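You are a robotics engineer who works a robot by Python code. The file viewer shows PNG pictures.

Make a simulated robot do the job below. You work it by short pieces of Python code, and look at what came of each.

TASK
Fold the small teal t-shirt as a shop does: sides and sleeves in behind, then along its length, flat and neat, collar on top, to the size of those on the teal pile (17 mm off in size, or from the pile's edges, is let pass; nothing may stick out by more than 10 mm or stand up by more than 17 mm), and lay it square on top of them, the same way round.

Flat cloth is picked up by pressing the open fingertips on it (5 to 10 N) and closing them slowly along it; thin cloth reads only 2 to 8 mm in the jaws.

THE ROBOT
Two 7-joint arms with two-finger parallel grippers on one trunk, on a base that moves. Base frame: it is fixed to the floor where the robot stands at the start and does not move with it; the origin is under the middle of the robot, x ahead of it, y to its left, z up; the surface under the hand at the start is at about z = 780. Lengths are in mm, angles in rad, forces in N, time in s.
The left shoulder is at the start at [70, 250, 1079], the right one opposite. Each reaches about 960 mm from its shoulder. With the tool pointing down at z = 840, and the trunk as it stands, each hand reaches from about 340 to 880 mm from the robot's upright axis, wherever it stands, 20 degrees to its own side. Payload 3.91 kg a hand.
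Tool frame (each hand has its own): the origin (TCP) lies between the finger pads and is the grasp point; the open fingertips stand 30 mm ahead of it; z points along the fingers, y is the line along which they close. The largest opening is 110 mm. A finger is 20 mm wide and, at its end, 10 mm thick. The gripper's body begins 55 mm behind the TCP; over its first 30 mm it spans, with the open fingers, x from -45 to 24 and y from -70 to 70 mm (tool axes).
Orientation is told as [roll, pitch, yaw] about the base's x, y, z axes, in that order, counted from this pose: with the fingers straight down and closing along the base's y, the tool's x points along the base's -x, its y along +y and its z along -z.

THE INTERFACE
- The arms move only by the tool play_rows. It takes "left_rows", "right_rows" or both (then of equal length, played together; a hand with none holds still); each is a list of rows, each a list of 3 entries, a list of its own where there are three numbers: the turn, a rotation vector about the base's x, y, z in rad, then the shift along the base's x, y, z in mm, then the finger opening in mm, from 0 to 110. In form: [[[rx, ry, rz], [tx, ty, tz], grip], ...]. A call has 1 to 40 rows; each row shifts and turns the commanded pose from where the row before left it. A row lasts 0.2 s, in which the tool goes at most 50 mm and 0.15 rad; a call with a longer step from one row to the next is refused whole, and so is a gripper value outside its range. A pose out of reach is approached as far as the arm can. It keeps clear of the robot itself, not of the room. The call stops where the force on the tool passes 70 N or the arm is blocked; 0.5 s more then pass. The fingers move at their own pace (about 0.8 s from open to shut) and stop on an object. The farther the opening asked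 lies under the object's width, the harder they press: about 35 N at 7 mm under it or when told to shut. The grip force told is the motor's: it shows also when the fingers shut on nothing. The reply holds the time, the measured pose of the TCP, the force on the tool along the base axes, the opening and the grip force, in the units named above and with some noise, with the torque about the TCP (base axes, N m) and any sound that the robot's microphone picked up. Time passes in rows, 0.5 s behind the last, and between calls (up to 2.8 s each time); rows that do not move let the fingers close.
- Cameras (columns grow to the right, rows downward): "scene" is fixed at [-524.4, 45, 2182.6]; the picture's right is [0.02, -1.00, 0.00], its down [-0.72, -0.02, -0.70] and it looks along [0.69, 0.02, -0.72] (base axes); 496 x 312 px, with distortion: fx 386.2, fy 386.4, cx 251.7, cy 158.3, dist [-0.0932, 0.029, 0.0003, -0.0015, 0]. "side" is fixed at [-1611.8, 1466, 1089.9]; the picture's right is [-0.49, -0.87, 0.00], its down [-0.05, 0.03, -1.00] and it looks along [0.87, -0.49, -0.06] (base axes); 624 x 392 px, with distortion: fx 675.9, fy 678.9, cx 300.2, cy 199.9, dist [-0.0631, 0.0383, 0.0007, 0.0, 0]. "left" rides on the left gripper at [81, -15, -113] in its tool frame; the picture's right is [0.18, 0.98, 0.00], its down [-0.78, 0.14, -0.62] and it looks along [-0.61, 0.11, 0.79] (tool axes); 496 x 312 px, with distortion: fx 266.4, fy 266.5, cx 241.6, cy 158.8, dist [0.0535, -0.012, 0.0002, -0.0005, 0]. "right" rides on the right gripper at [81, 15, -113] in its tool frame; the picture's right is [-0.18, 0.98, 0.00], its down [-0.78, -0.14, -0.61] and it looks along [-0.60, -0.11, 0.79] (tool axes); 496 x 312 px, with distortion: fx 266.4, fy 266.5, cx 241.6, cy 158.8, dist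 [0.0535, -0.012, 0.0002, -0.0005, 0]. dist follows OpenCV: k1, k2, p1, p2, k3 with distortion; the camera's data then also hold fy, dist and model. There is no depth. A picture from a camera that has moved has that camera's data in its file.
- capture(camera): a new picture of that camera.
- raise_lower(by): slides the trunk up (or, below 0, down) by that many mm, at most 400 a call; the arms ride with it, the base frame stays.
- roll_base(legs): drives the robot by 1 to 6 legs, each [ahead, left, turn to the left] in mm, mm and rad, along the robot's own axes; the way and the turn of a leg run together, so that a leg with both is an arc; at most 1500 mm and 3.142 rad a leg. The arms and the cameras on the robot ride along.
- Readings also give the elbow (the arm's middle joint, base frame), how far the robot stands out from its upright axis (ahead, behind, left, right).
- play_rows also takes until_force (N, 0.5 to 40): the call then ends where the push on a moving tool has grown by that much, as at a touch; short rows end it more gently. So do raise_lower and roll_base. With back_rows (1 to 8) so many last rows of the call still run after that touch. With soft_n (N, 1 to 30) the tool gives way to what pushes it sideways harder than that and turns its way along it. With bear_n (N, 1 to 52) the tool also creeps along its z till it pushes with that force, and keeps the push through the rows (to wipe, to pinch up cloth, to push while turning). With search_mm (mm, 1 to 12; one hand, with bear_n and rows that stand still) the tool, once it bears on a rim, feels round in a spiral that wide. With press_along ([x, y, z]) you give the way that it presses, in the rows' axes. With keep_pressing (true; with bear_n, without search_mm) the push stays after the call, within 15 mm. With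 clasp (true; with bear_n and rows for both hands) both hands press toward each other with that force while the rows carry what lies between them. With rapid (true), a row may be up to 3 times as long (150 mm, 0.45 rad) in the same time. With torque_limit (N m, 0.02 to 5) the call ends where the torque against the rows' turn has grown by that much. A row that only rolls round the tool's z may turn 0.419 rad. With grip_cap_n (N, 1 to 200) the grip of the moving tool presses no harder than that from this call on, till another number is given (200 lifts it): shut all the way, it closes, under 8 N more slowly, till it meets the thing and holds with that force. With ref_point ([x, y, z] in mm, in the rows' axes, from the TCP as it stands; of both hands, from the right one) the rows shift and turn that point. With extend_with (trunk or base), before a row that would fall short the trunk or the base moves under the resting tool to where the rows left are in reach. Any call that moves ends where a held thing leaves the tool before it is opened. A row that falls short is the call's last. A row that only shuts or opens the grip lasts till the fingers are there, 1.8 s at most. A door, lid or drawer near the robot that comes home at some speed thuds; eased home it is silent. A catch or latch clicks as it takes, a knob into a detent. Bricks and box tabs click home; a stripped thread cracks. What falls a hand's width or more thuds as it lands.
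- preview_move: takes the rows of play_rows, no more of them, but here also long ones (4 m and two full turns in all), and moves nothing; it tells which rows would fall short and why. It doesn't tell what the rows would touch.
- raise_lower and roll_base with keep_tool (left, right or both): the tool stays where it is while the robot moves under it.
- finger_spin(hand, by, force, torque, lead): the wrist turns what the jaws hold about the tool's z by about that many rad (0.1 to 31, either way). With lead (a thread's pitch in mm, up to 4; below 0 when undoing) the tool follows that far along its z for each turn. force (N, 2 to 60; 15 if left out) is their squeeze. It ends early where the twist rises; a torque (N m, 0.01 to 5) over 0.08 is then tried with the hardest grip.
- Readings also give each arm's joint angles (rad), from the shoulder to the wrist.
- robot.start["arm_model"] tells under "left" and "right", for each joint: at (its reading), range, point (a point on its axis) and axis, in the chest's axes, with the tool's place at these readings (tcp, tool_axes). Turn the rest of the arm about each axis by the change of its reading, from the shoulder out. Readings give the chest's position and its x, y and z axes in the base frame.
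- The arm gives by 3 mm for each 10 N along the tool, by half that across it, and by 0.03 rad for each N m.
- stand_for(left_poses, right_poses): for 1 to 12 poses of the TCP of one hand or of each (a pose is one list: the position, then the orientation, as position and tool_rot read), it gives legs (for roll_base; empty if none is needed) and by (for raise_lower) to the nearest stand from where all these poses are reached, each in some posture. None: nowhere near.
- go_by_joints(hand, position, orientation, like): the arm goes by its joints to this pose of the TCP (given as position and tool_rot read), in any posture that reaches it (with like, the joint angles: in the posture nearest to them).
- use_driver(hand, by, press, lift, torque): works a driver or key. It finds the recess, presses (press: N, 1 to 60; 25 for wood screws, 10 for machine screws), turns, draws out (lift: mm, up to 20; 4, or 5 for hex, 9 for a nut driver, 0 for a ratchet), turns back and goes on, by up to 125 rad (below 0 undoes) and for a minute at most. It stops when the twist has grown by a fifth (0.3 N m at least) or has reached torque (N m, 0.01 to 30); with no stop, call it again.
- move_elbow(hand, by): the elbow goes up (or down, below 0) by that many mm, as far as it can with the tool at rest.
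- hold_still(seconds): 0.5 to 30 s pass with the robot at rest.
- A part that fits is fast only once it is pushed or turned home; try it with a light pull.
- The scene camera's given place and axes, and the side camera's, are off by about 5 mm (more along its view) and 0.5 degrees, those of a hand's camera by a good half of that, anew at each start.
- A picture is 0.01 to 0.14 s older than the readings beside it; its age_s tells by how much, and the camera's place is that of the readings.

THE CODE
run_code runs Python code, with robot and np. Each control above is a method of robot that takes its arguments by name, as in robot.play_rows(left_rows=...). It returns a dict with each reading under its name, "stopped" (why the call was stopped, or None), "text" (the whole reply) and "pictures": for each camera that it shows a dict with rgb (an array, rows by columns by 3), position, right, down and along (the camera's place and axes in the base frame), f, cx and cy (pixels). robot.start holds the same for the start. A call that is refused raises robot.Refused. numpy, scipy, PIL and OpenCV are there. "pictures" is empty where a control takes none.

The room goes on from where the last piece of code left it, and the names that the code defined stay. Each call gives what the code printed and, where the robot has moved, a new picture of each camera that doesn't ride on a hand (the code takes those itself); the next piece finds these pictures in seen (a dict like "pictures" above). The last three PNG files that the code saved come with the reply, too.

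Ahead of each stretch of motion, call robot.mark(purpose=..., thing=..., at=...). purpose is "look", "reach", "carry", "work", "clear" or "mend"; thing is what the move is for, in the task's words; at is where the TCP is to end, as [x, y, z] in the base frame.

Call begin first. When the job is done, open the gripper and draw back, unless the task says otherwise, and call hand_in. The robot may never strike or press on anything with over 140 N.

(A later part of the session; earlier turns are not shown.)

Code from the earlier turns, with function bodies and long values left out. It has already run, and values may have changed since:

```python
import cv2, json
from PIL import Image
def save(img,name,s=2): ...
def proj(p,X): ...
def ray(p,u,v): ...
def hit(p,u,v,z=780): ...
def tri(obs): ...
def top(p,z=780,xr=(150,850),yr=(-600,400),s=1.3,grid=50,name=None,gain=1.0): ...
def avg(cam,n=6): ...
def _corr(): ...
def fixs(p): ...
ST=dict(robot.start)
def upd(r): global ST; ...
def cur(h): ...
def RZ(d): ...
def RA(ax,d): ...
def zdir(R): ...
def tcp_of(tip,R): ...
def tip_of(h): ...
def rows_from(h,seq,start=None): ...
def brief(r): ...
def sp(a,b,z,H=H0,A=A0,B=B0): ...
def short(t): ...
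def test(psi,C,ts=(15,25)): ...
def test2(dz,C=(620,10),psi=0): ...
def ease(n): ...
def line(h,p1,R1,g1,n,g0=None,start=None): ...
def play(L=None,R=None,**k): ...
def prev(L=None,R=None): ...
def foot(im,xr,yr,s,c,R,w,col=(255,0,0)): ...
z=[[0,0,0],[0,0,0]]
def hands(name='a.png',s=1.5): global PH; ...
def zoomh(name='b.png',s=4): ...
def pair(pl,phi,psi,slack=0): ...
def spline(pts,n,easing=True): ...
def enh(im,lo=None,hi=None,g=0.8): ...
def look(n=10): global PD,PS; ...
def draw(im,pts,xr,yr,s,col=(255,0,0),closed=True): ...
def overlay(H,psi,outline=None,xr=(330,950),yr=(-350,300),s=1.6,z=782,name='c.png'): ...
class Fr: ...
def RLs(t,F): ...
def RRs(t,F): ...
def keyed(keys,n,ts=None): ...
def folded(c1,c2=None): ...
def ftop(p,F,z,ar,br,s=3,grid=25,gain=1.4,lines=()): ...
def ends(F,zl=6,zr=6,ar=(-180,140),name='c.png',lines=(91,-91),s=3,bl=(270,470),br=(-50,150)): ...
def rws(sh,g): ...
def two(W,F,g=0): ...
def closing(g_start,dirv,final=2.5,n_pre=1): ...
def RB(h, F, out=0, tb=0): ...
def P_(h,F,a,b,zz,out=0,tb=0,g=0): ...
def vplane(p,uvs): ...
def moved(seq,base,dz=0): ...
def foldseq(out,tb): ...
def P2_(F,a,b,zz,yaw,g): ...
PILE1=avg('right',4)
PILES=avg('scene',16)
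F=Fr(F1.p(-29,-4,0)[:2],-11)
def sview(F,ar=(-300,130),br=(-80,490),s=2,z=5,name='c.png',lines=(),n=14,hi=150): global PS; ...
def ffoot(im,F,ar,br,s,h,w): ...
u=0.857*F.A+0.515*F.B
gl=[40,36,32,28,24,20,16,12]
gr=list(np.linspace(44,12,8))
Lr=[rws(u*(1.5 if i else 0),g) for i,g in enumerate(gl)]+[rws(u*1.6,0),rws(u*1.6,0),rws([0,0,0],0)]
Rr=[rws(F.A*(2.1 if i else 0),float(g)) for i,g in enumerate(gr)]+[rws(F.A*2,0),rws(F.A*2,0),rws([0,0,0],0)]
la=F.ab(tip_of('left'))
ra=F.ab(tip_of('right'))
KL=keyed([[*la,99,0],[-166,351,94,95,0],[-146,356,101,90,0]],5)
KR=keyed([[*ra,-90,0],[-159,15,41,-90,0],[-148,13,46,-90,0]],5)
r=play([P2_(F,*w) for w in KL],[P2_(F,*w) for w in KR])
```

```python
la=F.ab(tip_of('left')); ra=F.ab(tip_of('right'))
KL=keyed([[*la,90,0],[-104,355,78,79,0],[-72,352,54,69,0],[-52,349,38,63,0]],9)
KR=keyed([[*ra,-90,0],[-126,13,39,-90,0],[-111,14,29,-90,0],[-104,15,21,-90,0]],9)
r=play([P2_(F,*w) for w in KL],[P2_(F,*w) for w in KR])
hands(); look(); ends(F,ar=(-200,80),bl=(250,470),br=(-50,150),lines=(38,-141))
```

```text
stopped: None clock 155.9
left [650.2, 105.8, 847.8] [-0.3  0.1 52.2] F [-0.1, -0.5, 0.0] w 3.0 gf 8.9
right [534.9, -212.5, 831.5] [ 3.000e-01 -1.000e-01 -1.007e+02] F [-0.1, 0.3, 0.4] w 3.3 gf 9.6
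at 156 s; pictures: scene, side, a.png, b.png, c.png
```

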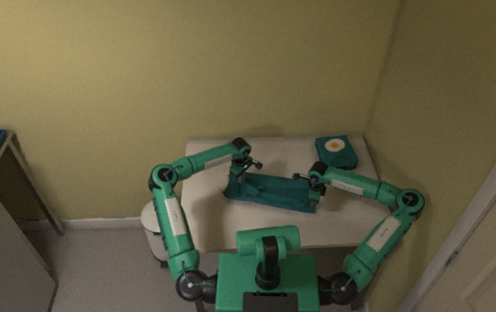

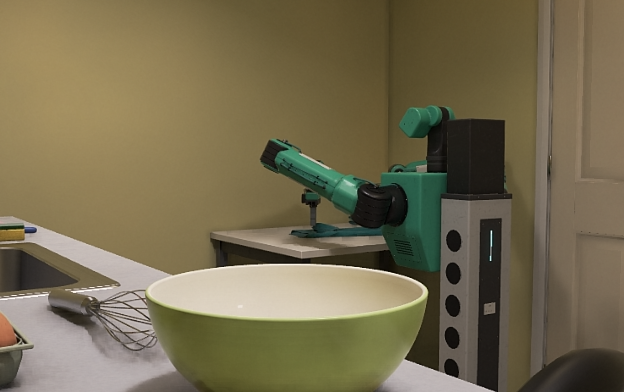

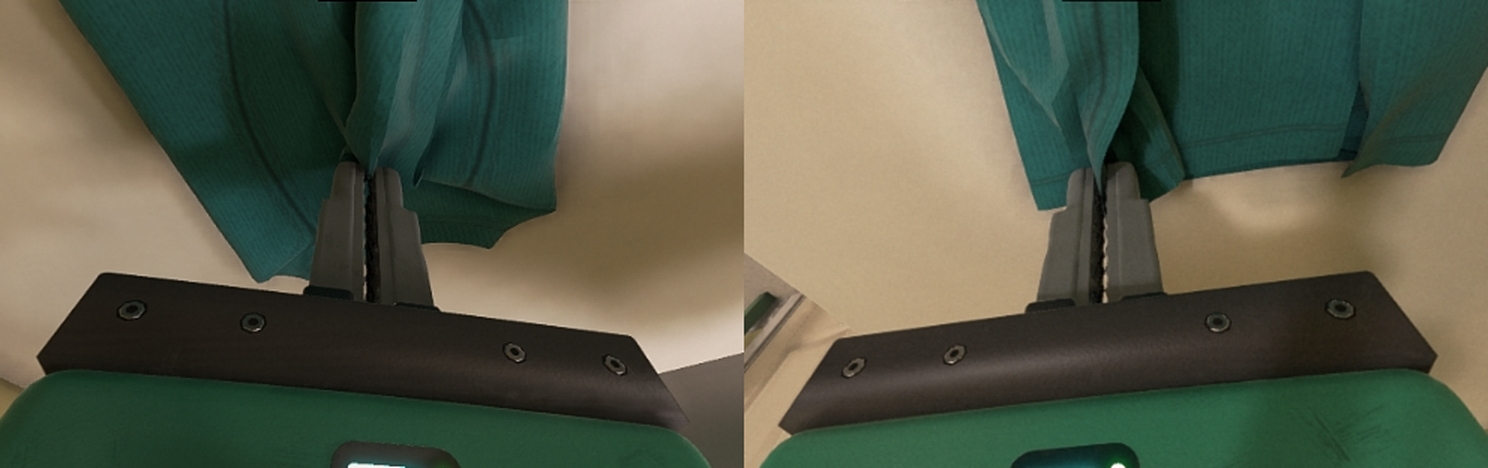

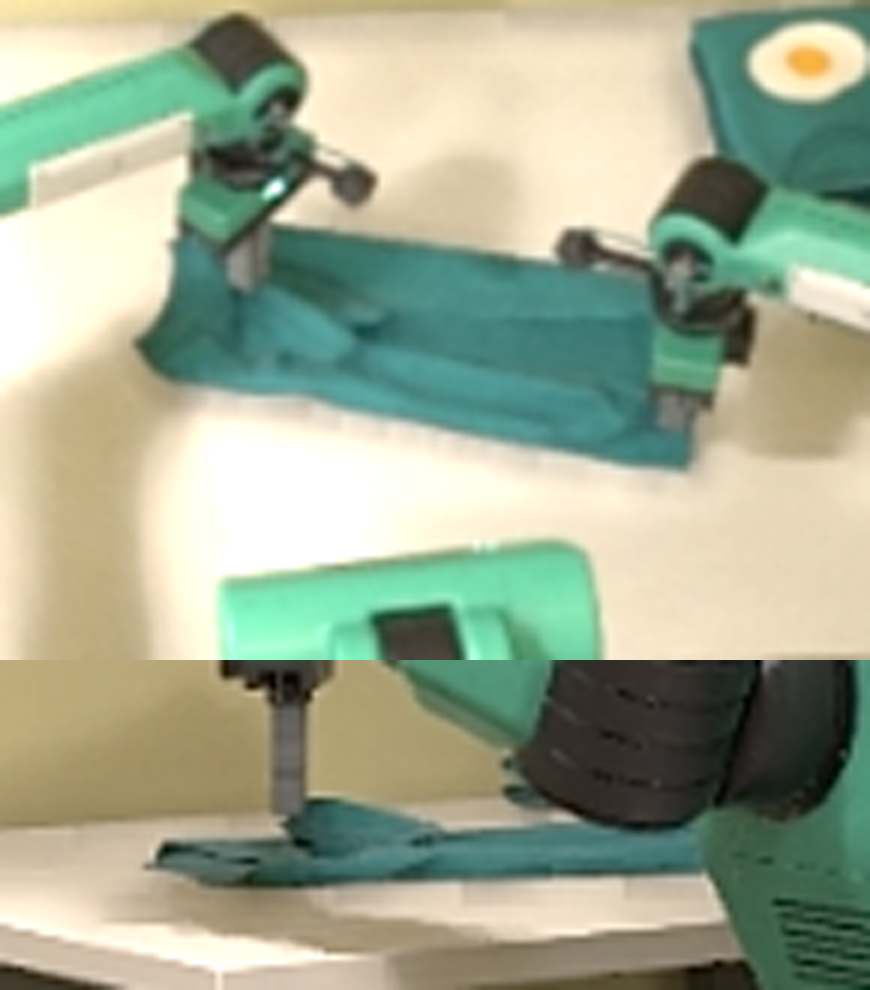

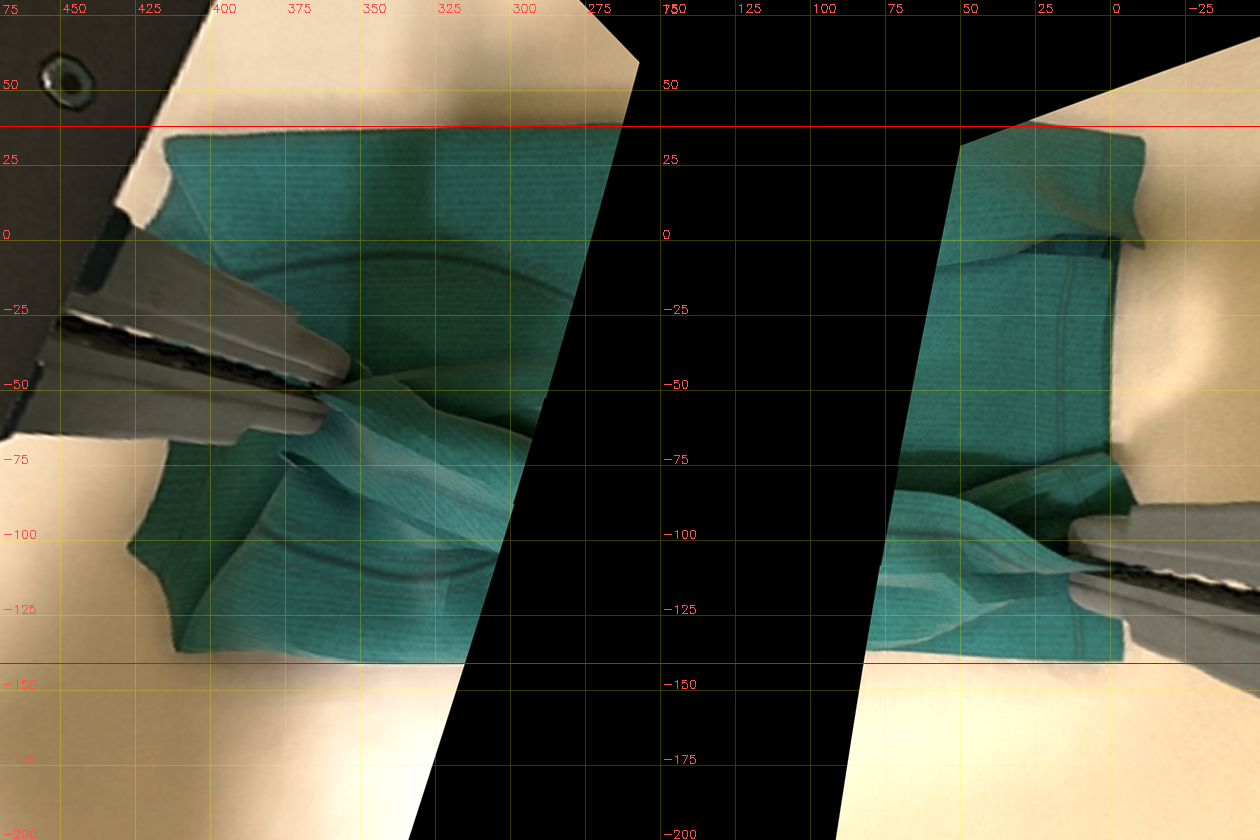

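```python
KL=[(-49,348,30,62,0),(-46,347,23,61,0),(-45,346,18,61,0),(-42,344.5,18,61,16),(-39,343,19,61,16),(-38,342,28,61,16),(-38,342,42,62,16),(-42,340,58,64,16),(-50,336,74,68,16),(-58,330,88,73,16),(-64,324,98,78,16),(-68,318,104,82,16)]
KR=[(-103,15,16,-90,0),(-102,16,11,-90,0),(-102,16,8,-90,0),(-99,16,8,-90,16),(-96,16,8,-90,16),(-94,16,15,-90,16),(-84,16,15,-90,16),(-74,16,13,-90,16),(-68,16,13,-90,16),(-66,18,28,-90,16),(-66,26,58,-90,16),(-66,38,90,-90,16)]
r=play([P2_(F,*w) for w in KL[:3]],[P2_(F,*w) for w in KR[:3]])
robot.mark(purpose='clear',thing='small teal t-shirt (let go of the near side)',at=np.round(F.p(-68,318,134)).tolist())
r=play([P2_(F,*w) for w in KL[3:]],[P2_(F,*w) for w in KR[3:]])
hands(); look(); ends(F,ar=(-200,80),bl=(230,470),br=(-50,150),lines=(38,-141),zl=10)
```

```text
stopped: None clock 157.0
left [656.2, 101.7, 827.8] [ 0.   0.1 49.7] F [-0.3, 0.0, 0.4] w 3.0 gf 9.4
right [537.3, -211.1, 818.1] [  -0.3    0.3 -101.2] F [0.1, 0.2, 0.9] w 3.3 gf 10.1
stopped: None clock 159.4
left [628.5, 78.4, 914.1] [ 0.2 -0.2 71.3] F [0.5, -0.5, 0.0] w 15.9 gf 0.1
right [576.9, -196.4, 899.9] [ 3.000e-01 -1.000e-01 -1.013e+02] F [0.1, 0.1, 0.3] w 16.3 gf 0.1
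at 159 s; pictures: scene, side, a.png, b.png, c.png
```

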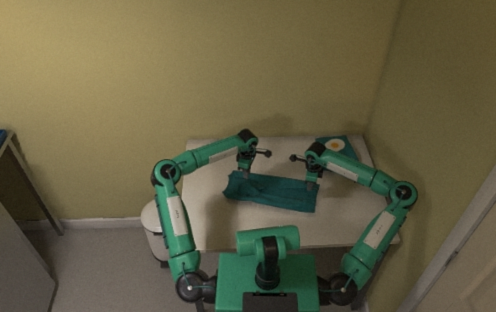

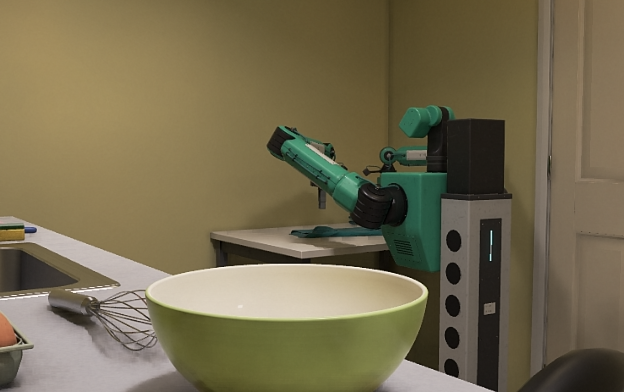

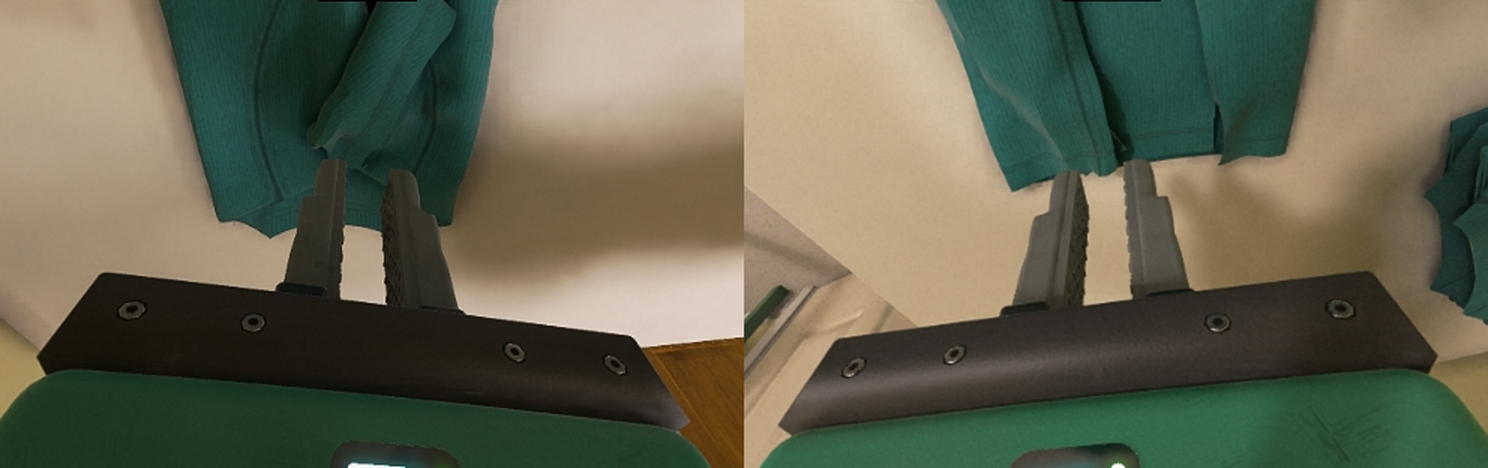

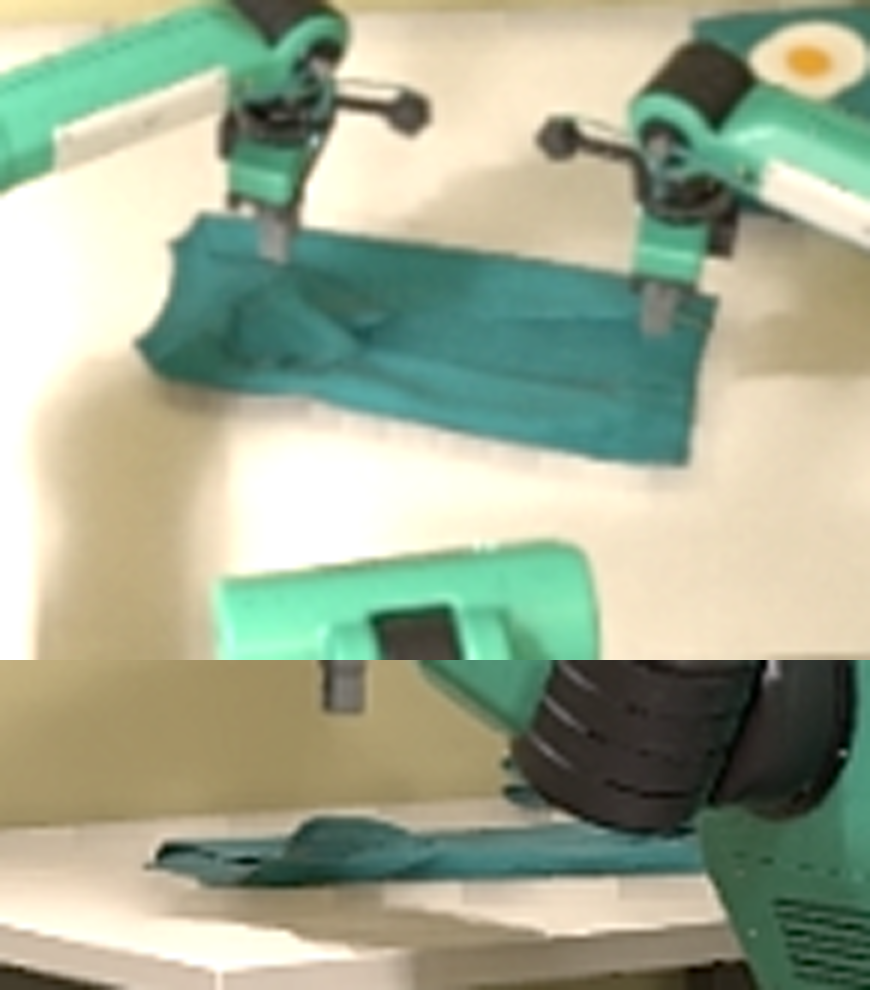

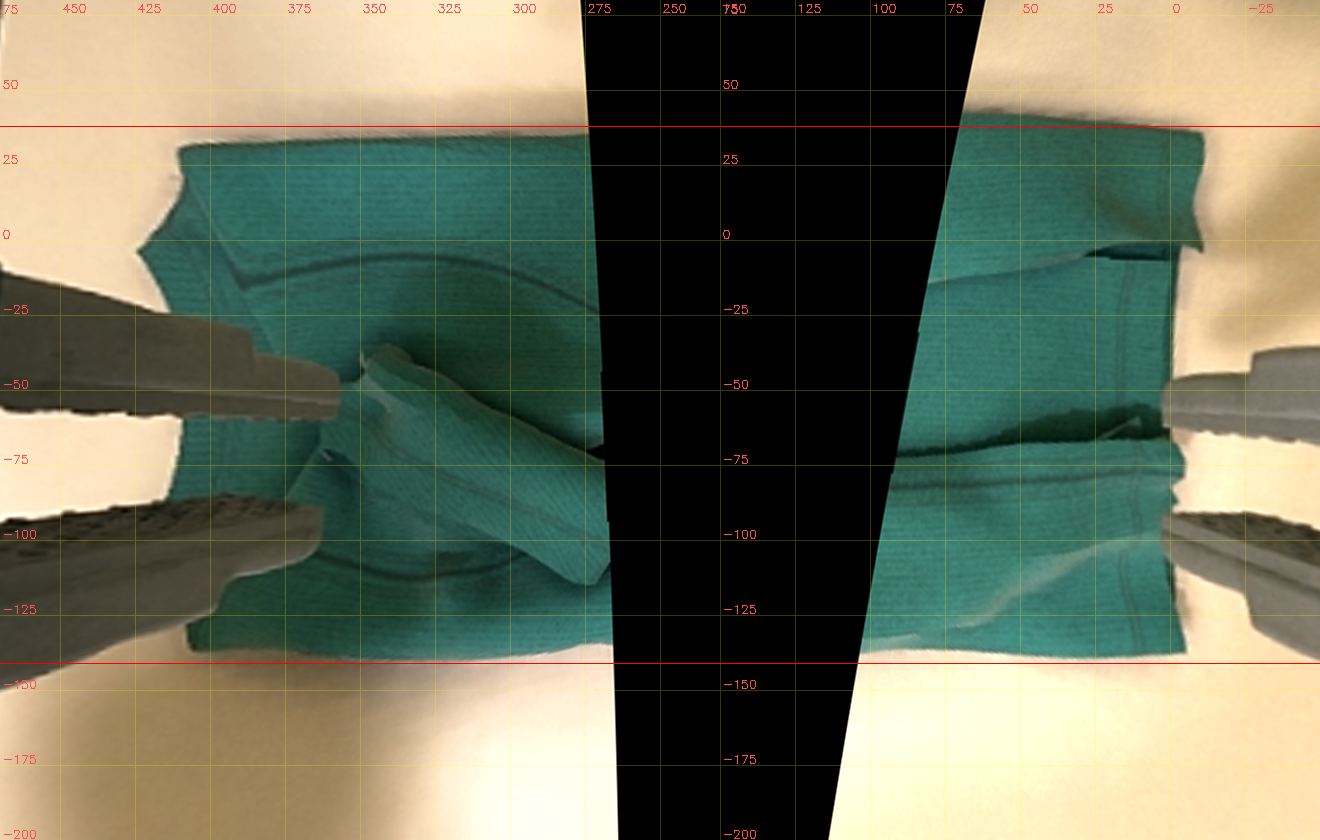

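```python
hands(); look(); sview(F)
print(F.H,F.psi)
for h in ['left','right']: print(h,ST[h+'_position'],np.rad2deg(ST[h+'_tool_rot']),F.ab(np.array(ST[h+'_position'])))
print({k:v for k,v in ST.items() if k not in ['text']})
```

```text
.9, -196.4, 899.9], 'right_tool_rot': [0.005, -0.002, -1.768], 'right_force': [0.1, 0.1, 0.3], 'right_torque': [-0.03, 0.01, 0.0], 'right_width': 16.3, 'right_finger_force': 0.1, 'right_joint angles': [2.11, 0.693, -1.902, 1.742, -1.173, 1.531, -0.401], 'right_elbow': [347.9, -490.9, 1098.9], 'trunk travel left (down, up)': [-374.0, 566.0], 'robot x, y, heading': [-1.0, 3.7, -0.001], 'stands out': [690.0, 290.0, 450.0, 570.0], 'chest position': [4.0, -0.4, 939.6], 'chest axes': [[1.0, 0.0, -0.0043], [0.0, 1.0, 0.0004], [0.0043, -0.0004, 1.0]], 'pictures': {'scene': {'position': array([-524.4,   45. , 2182.6]), 'right': array([ 0.0241, -0.9997,  0.    ]), 'down': array([-0.7186, -0.0174, -0.6952]), 'along': array([ 0.695 ,  0.0168, -0.7189]), 'f': 386.2, 'cx': 251.7, 'cy': 158.3, 'fy': 386.4, 'dist': array([-0.0932,  0.029 ,  0.0003, -0.0015,  0.    ]), 'model': 'radial', 'age_s': 0.075, 'rgb': array([[[173, 150, 101],
        [169, 147,  96],
        [173, 150, 100],
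        ...,
        [ 92,  82,  46],
        [ 91,  81,  47],
        [ 93,  82,  46]],

       [[169, 150,  97],
        [167, 147,  95],
        [170, 149,  98],
        ...,
        [ 91,  80,  46],
        [ 91,  80,  46],
        [ 93,  80,  47]],

       [[173, 153, 100],
        [173, 152, 100],
        [171, 150, 102],
        ...,
        [ 90,  78,  46],
        [ 90,  79,  46],
        [ 92,  82,  48]],

       ...,

       [[ 85,  78,  70],
        [ 84,  77,  70],
        [ 83,  75,  69],
        ...,
        [109,  95,  77],
        [108,  96,  77],
        [106,  94,  75]],

       [[ 83,  76,  69],
        [ 83,  76,  68],
        [ 82,  76,  70],
        ...,
        [108,  95,  77],
        [105,  94,  76],
        [104,  94,  73]],

       [[ 83,  74,  69],
        [ 83,  75,  69],
        [ 84,  77,  70],
        ...,
        [105,  92,  75],
        [104,  93,  74],
        [106,  96,  74]]], shape=(312, 496, 3), dtype=uint8)}, 'right': {'position': array([ 402.6, -117.1, 1190.8]), 'right': array([ 0.1796,  0.9838, -0.0018]), 'down': array([ 0.7828, -0.1418,  0.6059]), 'along': array([ 0.5957, -0.1103, -0.7956]), 'f': 266.4, 'cx': 241.6, 'cy': 158.8, 'fy': 266.5, 'dist': array([ 0.0535, -0.012 ,  0.0002, -0.0005,  0.    ]), 'model': 'radial', 'age_s': 0.043, 'rgb': array([[[156, 139, 109],
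        [160, 141, 111],
        [158, 137, 108],
        ...,
        [ 45,  84,  75],
        [ 45,  82,  76],
        [ 44,  83,  74]],

       [[160, 140, 112],
        [164, 144, 114],
        [161, 142, 112],
        ...,
        [ 48,  90,  81],
        [ 48,  90,  80],
        [ 49,  91,  81]],

       [[162, 142, 114],
        [161, 143, 111],
        [161, 142, 111],
        ...,
        [ 48,  92,  84],
        [ 50,  92,  85],
        [ 50,  92,  83]],

       ...,

       [[131, 112,  66],
        [130, 110,  63],
        [131, 111,  66],
        ...,
        [ 63, 126,  92],
        [ 59, 125,  90],
        [ 61, 126,  92]],

       [[129, 112,  65],
        [133, 112,  66],
        [132, 111,  67],
        ...,
        [ 64, 128,  92],
        [ 61, 124,  89],
        [ 64, 129,  93]],

       [[128, 111,  64],
        [131, 111,  66],
        [129, 109,  67],
        ...,
        [ 62, 126,  91],
        [ 61, 127,  91],
        [ 63, 126,  92]]], shape=(312, 496, 3), dtype=uint8)}, 'left': {'position': array([ 564.4,  276.3, 1188.9]), 'right': array([-1.715e-01,  9.852e-01,  5.000e-04]), 'down': array([0.7791, 0.1353, 0.6123]), 'along': array([ 0.603 ,  0.1054, -0.7907]), 'f': 266.4, 'cx': 241.6, 'cy': 158.8, 'fy': 266.5, 'dist': array([ 0.0535, -0.012 ,  0.0002, -0.0005,  0.    ]), 'model': 'radial', 'age_s': 0.024, 'rgb': array([[[ 46,  92,  85],
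        [ 45,  92,  83],
        [ 43,  89,  80],
        ...,
        [125, 110,  97],
        [120, 106,  93],
        [123, 110,  96]],

       [[ 41,  86,  80],
        [ 40,  86,  77],
        [ 44,  89,  80],
        ...,
        [123, 108,  95],
        [120, 105,  91],
        [119, 105,  92]],

       [[ 43,  85,  79],
        [ 43,  87,  80],
        [ 45,  89,  81],
        ...,
        [122, 106,  93],
        [120, 104,  91],
        [118, 103,  90]],

       ...,

       [[ 41,  80,  56],
        [ 39,  78,  55],
        [ 39,  77,  55],
        ...,
        [192, 170, 112],
        [191, 168, 111],
        [192, 170, 113]],

       [[ 41,  78,  55],
        [ 38,  77,  54],
        [ 40,  79,  56],
        ...,
        [192, 170, 112],
        [192, 169, 112],
        [192, 169, 113]],

       [[ 38,  76,  53],
        [ 39,  77,  54],
        [ 38,  76,  53],
        ...,
        [189, 168, 111],
        [189, 167, 111],
        [190, 167, 110]]], shape=(312, 496, 3), dtype=uint8)}, 'side': {'position': array([-1611.8,  1466. ,  1089.9]), 'right': array([-0.4926, -0.8703,  0.    ]), 'down': array([-0.0523,  0.0296, -0.9982]), 'along': array([ 0.8687, -0.4917, -0.0601]), 'f': 675.9, 'cx': 300.2, 'cy': 199.9, 'fy': 678.9, 'dist': array([-0.0631,  0.0383,  0.0007,  0.    ,  0.    ]), 'model': 'radial', 'age_s': 0.095, 'rgb': array([[[145, 126,  84],
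        [147, 126,  86],
        [148, 128,  88],
        ...,
        [132, 112,  83],
        [131, 112,  83],
        [134, 115,  85]],

       [[146, 126,  86],
        [145, 125,  85],
        [146, 126,  86],
        ...,
        [132, 113,  84],
        [132, 113,  83],
        [133, 115,  85]],

       [[146, 126,  85],
        [146, 125,  85],
        [146, 126,  85],
        ...,
        [131, 112,  83],
        [132, 113,  84],
        [133, 114,  85]],

       ...,

       [[ 42,  39,  39],
        [ 59,  56,  56],
        [ 74,  71,  71],
        ...,
        [ 43,  38,  29],
        [ 51,  45,  36],
        [ 58,  52,  43]],

       [[ 77,  72,  74],
        [ 82,  78,  79],
        [ 83,  79,  80],
        ...,
        [ 49,  43,  35],
        [ 56,  50,  41],
        [ 64,  58,  48]],

       [[ 97,  92,  95],
        [ 99,  94,  96],
        [ 98,  94,  95],
        ...,
        [ 55,  49,  40],
        [ 62,  56,  46],
        [ 69,  63,  52]]], shape=(392, 624, 3), dtype=uint8)}}, 'arm_model': {'left': {'at': [2.04012, 0.7456, -1.80258, 1.45037, -1.24285, 1.70257, -2.46039], 'range': [[-1.15192, 2.96706], [-0.40143, 2.56563], [-2.56563, 2.56563], [0.03491, 2.51327], [-2.86234, 2.86234], [-2.00713, 2.00713], [-3.00197, 3.00197]], 'point': [[65.7, 174.0, 0.7], [65.7, 249.6, 0.7], [144.1, 331.0, 40.9], [341.1, 506.6, 136.7], [443.1, 447.4, 159.2], [635.8, 289.3, 193.4], [636.0, 289.2, 138.4]], 'axis': [[0.0, -1.0, -0.0004], [-0.4559, -0.0003, 0.89], [-0.6539, -0.6783, -0.3352], [0.305, 0.1691, -0.9372], [-0.7659, 0.6285, -0.1359], [0.6341, 0.7732, 0.0022], [-0.0048, 0.0012, 1.0]], 'slides': [False, False, False, False, False, False, False], 'tcp': [636.7, 289.0, 3.4], 'tool_axes': [[-1.0, 0.0057, -0.0049], [0.0058, 1.0, -0.0011], [0.0048, -0.0012, -1.0]]},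 'right': {'at': [2.01533, 0.66375, -1.58232, 1.94796, -1.14022, 1.68581, -1.83382], 'range': [[-1.15192, 2.96706], [-0.40143, 2.56563], [-2.56563, 2.56563], [0.03491, 2.51327], [-2.86234, 2.86234], [-2.00713, 2.00713], [-3.00197, 3.00197]], 'point': [[65.7, -174.8, 0.5], [65.7, -250.4, 0.5], [150.8, -324.3, 41.5], [360.8, -481.1, 142.2], [408.8, -373.2, 163.8], [474.0, -131.9, 192.3], [473.9, -131.9, 137.3]], 'axis': [[0.0, -1.0, -0.0004], [0.4336, 0.0003, -0.9011], [0.7098, -0.6161, 0.3413], [-0.4272, 0.0087, 0.9041], [0.2592, 0.9591, 0.1133], [-0.9654, 0.2606, 0.003], [-0.0033, -0.0006, -1.0]], 'slides': [False, False, False, False, False, False, False], 'tcp': [473.4, -132.0, 2.3], 'tool_axes': [[-1.0, 0.0006, 0.0033], [0.0006, 1.0, -0.0006], [-0.0033, -0.0006, -1.0]]}}, "left joints allow a turn about the tool's z of": [2.094, -4.189], "right joints allow a turn about the tool's z of": [3.665, -2.618], 'left_mean force': [0.28, 0.32, 3.3], 'right_mean force': [-0.31, 0.15, 2.71], 'stopped in row 10 (right hand)': 'the held thing left the tool; the commanded pose is now the measured one'}
at 159 s; pictures: a.png, b.png, c.png
```

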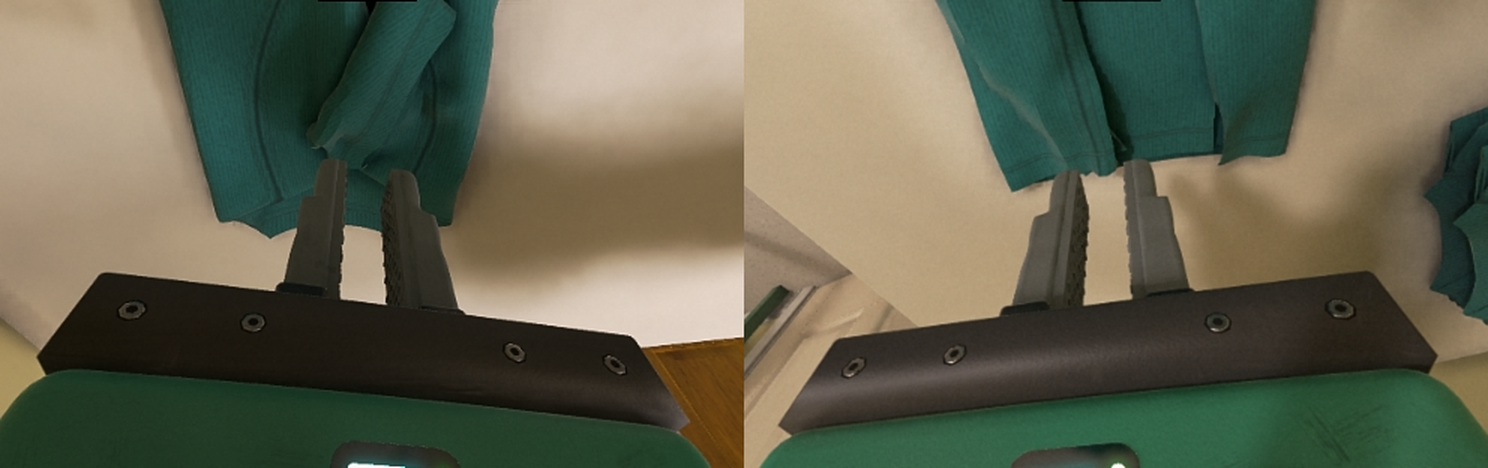

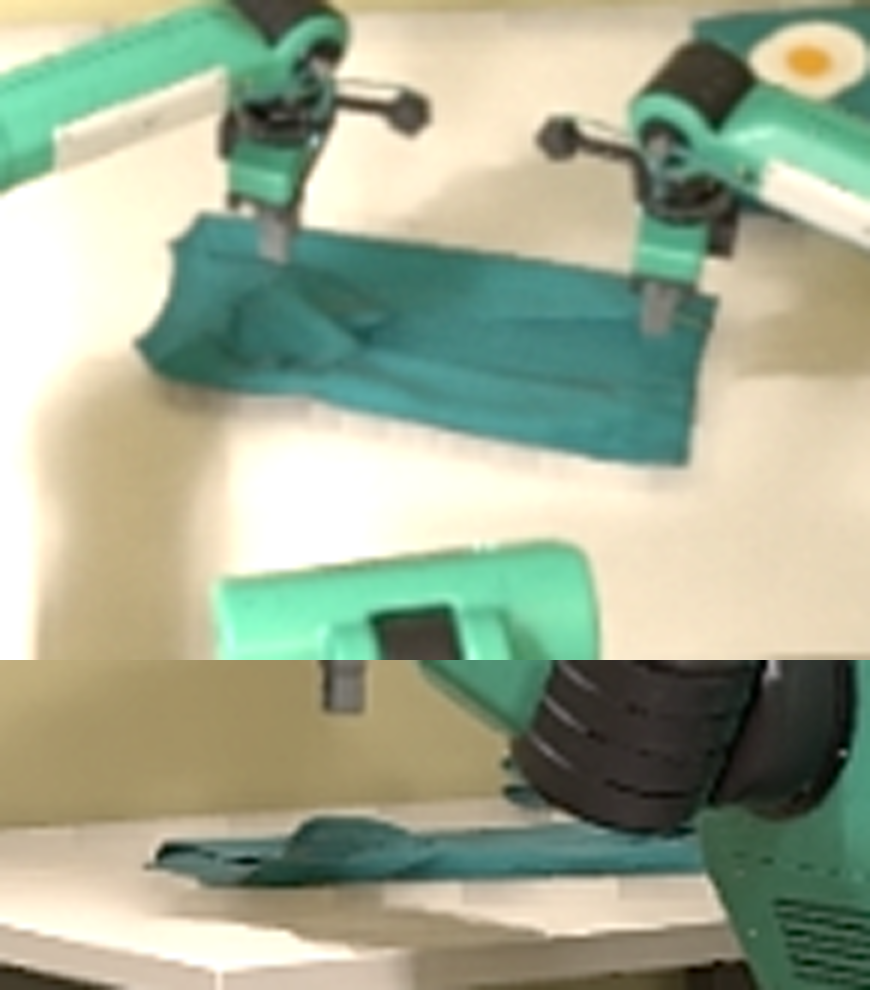

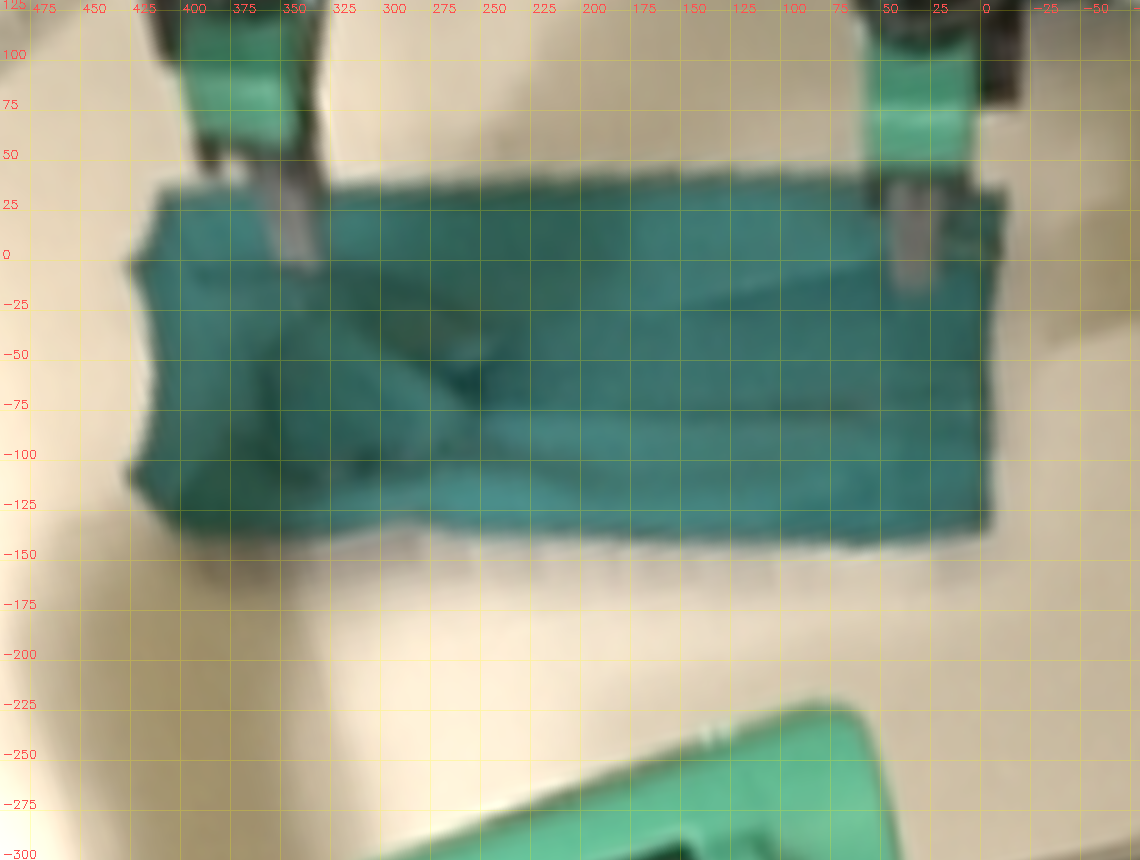

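```python
PL=avg('left',8)
save(enh(PL['rgb'][0:180,90:350],hi=140),'a.png',5)
save(enh(PILE1['rgb'],hi=200),'b.png',2.5)
save(enh(PILES['rgb'][120:200,300:400],hi=200),'c.png',10)
```

```text
at 159 s; pictures: a.png, b.png, c.png
```

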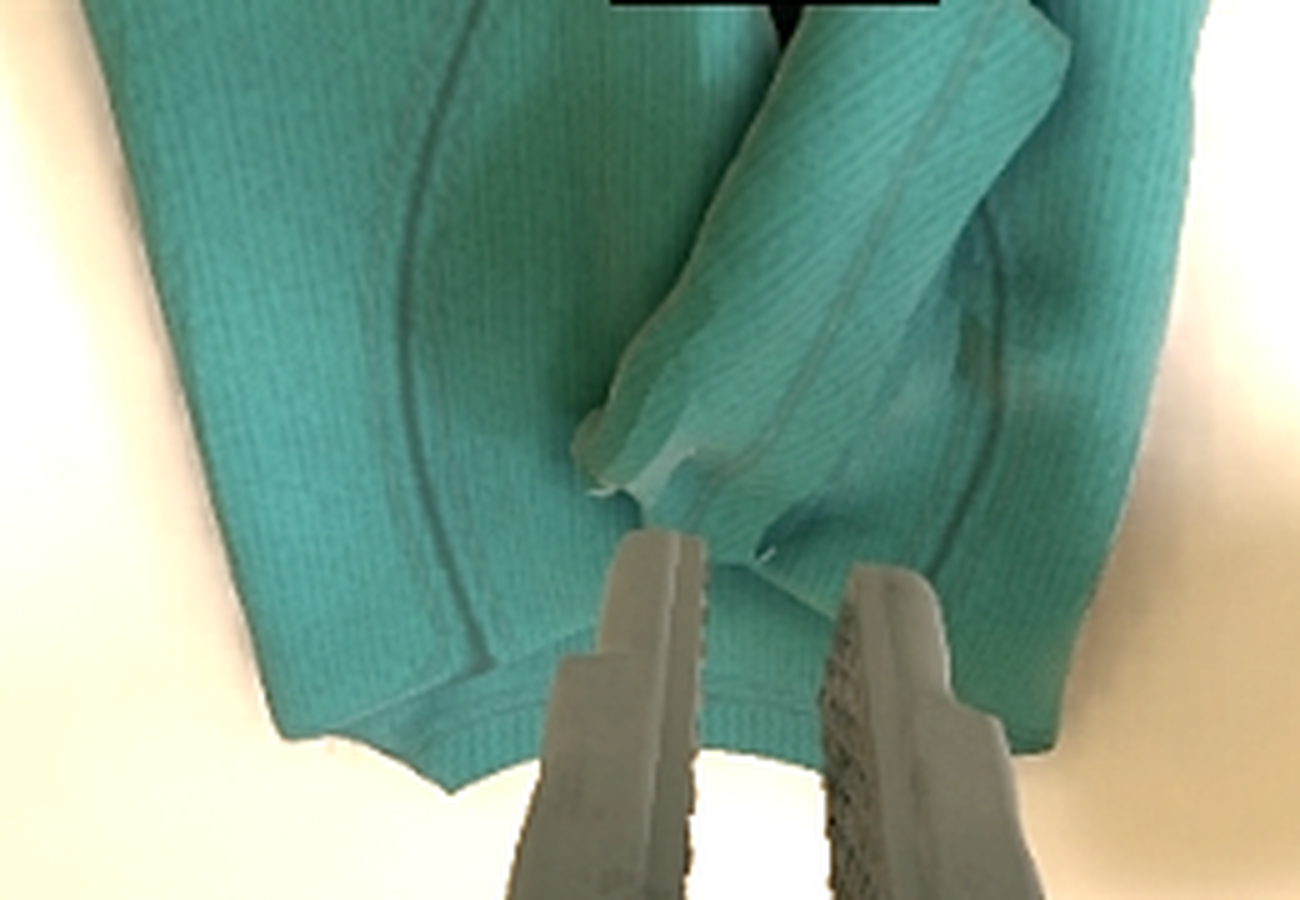

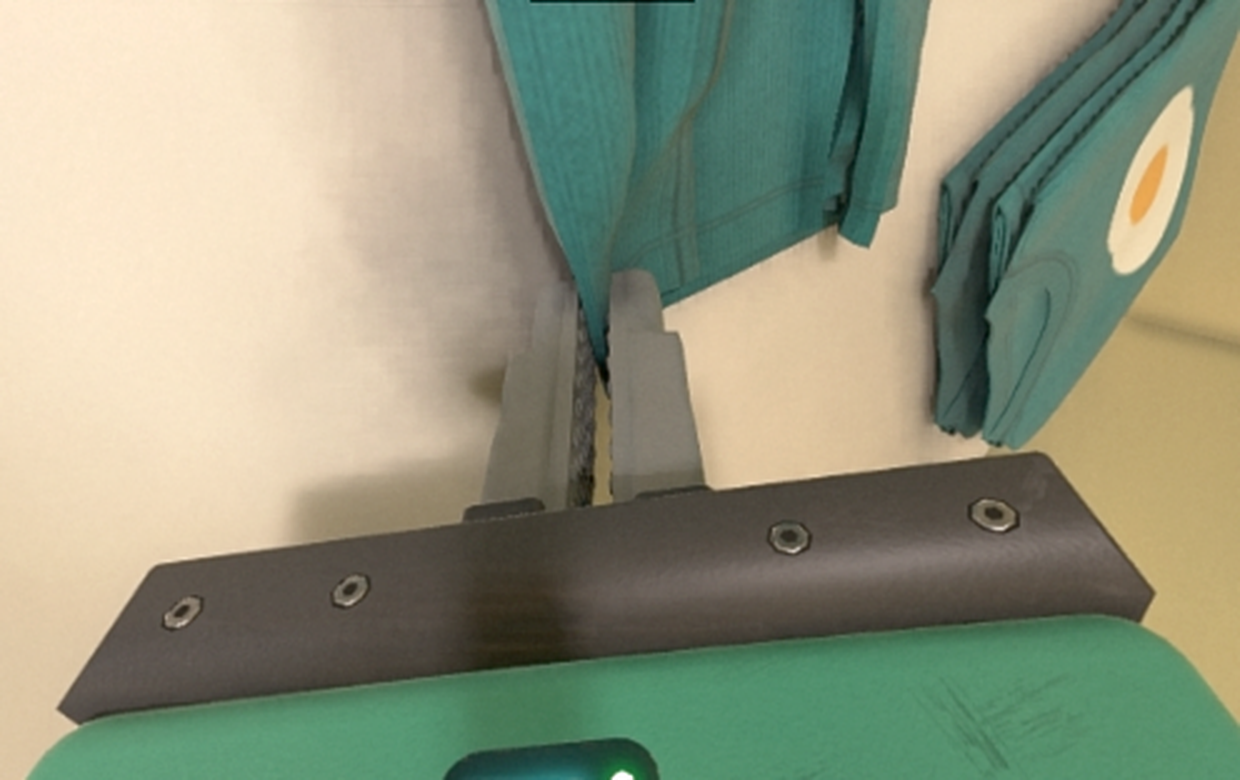

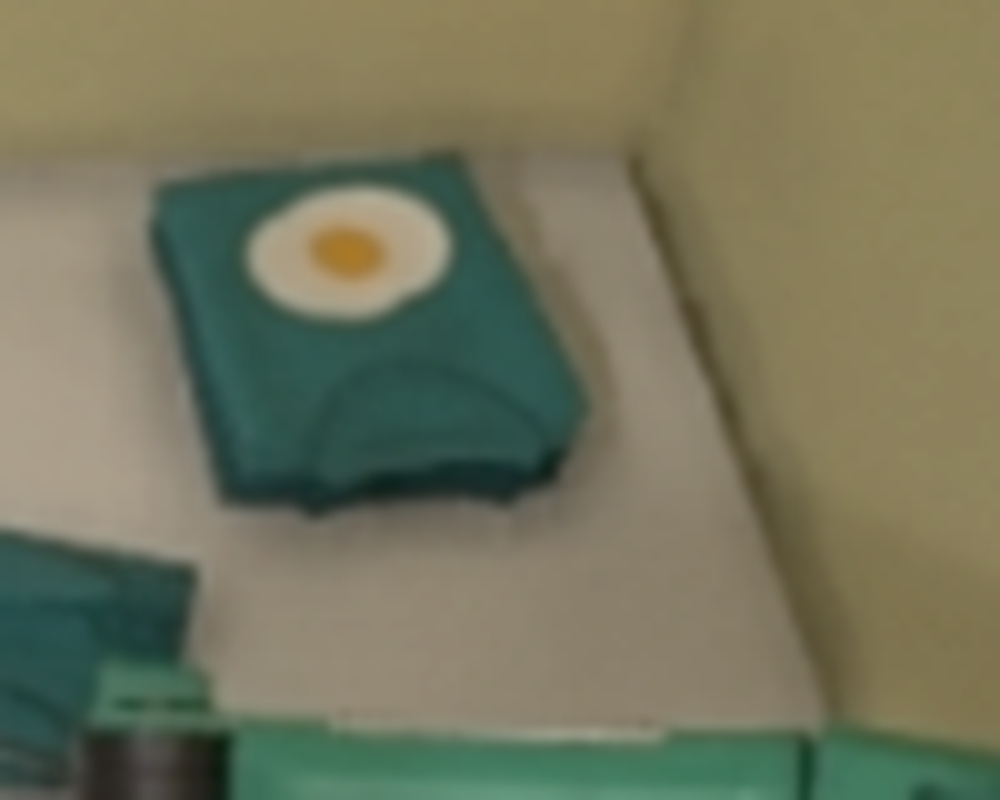

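```python
q=dict(PL); q['rgb']=enh(PL['rgb'],hi=140)
Image.fromarray(np.hstack([ftop(q,F,zz_,(-170,60),(240,450),3.5,gain=1) for zz_ in (10,26)])).save('a.png')
PD=avg('side',20)
im=cv2.resize(enh(PD['rgb'][215:250,280:360],hi=170),None,fx=14,fy=14,interpolation=cv2.INTER_CUBIC)
def mk(P,col):
    u=proj(PD,np.array(P)); cv2.circle(im,(int((u[0]-280+.5)*14),int((u[1]-215+.5)*14)),3,col,-1)
for (a,b) in [(-138,410),(-108,428),(0,428),(34,410),(-138,300),(-138,200),(36,200),(36,300)]: mk(F.p(a,b,0),(255,0,0))
for hgt,col in [(10,(255,255,0)),(20,(255,0,255)),(30,(255,255,255))]:
    for (a,b) in [(-40,345),(-58,308),(-76,270)]: mk(F.p(a,b,hgt),col)
Image.fromarray(im).save('b.png')
```

```text
at 159 s; pictures: a.png, b.png
```

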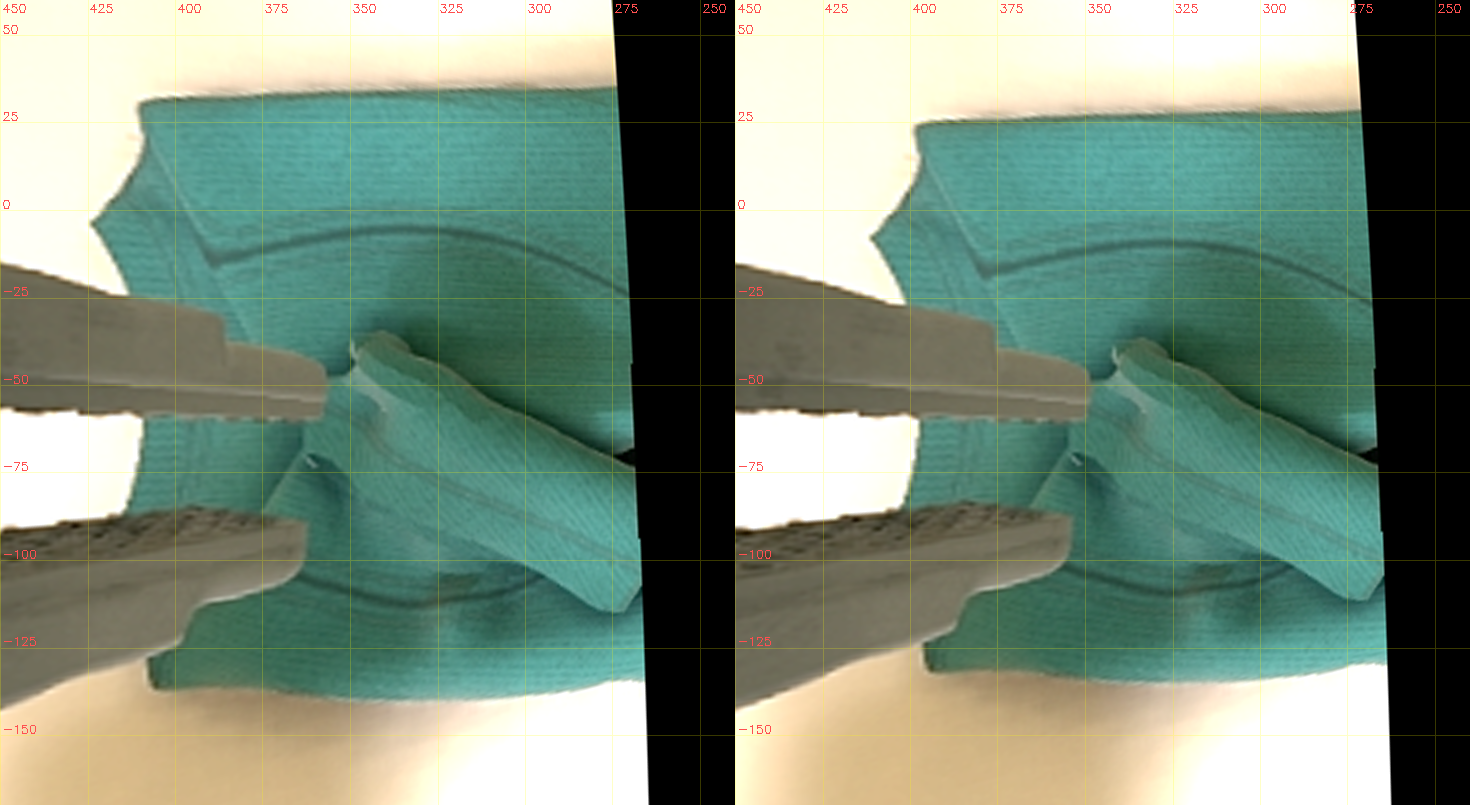

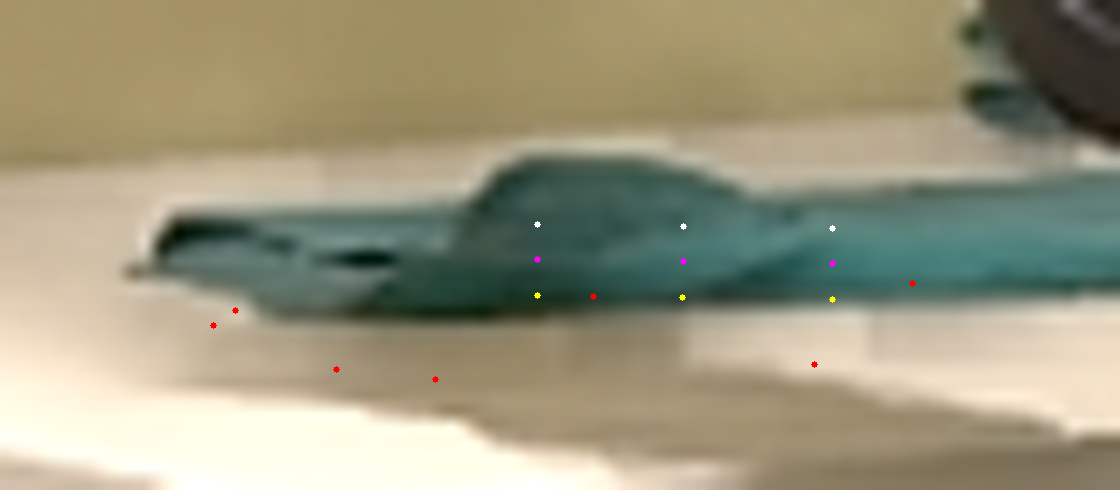

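```python
print(ST['left_joint angles'],ST['left_elbow'])
def chain(h,poses,g=40):
    return [(p,S,g) for p,S,_ in poses]
def foldseq(tb_end=-30,out=6):
    L=[P2_(F,-58,317,45,153,30),P2_(F,-100,150,80,170,40),P_('left',F,-118,24,40,out,0,40),P_('left',F,-118,24,3,out,0,40)]
    R=[P2_(F,0,20,90,-135,30),P2_(F,19,19,80,-170,40),P_('right',F,19,19,40,out,0,40),P_('right',F,19,19,3,out,0,40)]
    for b,zz,tb in [(60,70,-5),(130,130,-10),(210,160,-15),(290,130,-22),(350,70,tb_end),(390,20,tb_end)]:
        L.append(P_('left',F,-118,b,zz,out,tb,40)); R.append(P_('right',F,17,b,zz,out,tb,40))
    return L,R
for tb in (0,-30):
    L,R=foldseq(tb); prev(L,R)
```

```text
[2.124, 0.353, -1.969, 1.447, -1.037, 1.473, -0.935] [399.0, 371.1, 1134.0]
right hand would fall short: row 8, 9, 10 (row 8: joint 2, 3, 6 at its end (1 is at the shoulder); short by 21.0 mm and 0.035 rad; no clear posture reaches the last pose from here; it does with the base 71.0 mm ahead and 71.0 to the left and the trunk moved by 300.0)
right hand would fall short: row 8, 9, 10 (row 8: joint 2, 3, 6 at its end (1 is at the shoulder); short by 21.0 mm and 0.035 rad; no clear posture reaches the last pose from here; it does with the base 200.0 mm ahead and 0.0 to the left)
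at 159 s; pictures: scene, side
```

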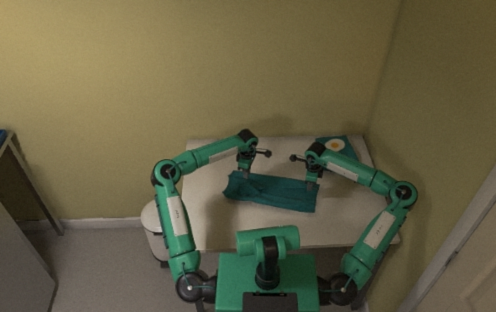

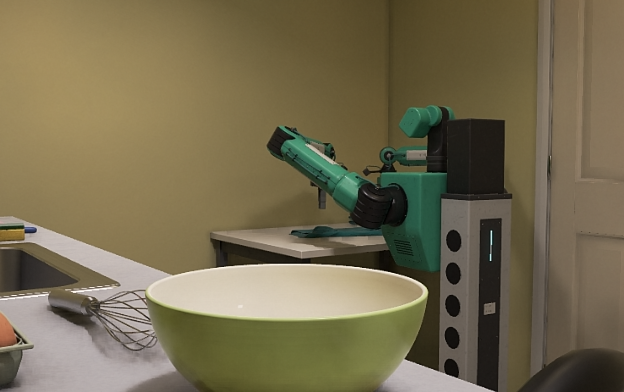

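```python
def pv(L,R):
    t=robot.preview_move(left_rows=rows_from('left',L),right_rows=rows_from('right',R))['text']
    return ('OK' if 'every row is in reach' in t else short(t)[:230])
for base,dz in [((100,0,0),0),((120,40,0),0),((120,70,0),0),((60,60,15),0),((80,30,10),0),((200,0,0),140),((200,40,0),140),((230,20,0),160)]:
    for tb in (0,-25):
        L,R=foldseq(tb)
        print(base,dz,tb,pv(moved(L,base,dz),moved(R,base,dz)))
```

```text
(100, 0, 0) 0 0 OK
(100, 0, 0) 0 -25 right hand would fall short: row 10 (row 10: joint 2, 6 at its end (1 is at the shoulder); short by 10.0 mm and 0.0 rad; no clear posture reaches the last pose from here; it does with the base 100.0 mm ahead and 0.0 to the left; i
(120, 40, 0) 0 0 OK
(120, 40, 0) 0 -25 OK
(120, 70, 0) 0 0 OK
(120, 70, 0) 0 -25 OK
(60, 60, 15) 0 0 left hand would fall short: row 3, 4, 5 (row 3: the arm would meet the robot's body; short by 100.0 mm and 0.157 rad)
(60, 60, 15) 0 -25 left hand would fall short: row 3, 4, 5 (row 3: the arm would meet the robot's body; short by 100.0 mm and 0.157 rad)
(80, 30, 10) 0 0 left hand would fall short: row 3 (row 3: the arm would meet the robot's body; short by 10.0 mm and 0.017 rad)
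(80, 30, 10) 0 -25 left hand would fall short: row 3 (row 3: the arm would meet the robot's body; short by 10.0 mm and 0.017 rad)
(200, 0, 0) 140 0 OK
(200, 0, 0) 140 -25 OK
(200, 40, 0) 140 0 OK
(200, 40, 0) 140 -25 OK
(230, 20, 0) 160 0 OK
(230, 20, 0) 160 -25 OK
at 159 s; pictures: scene, side
```

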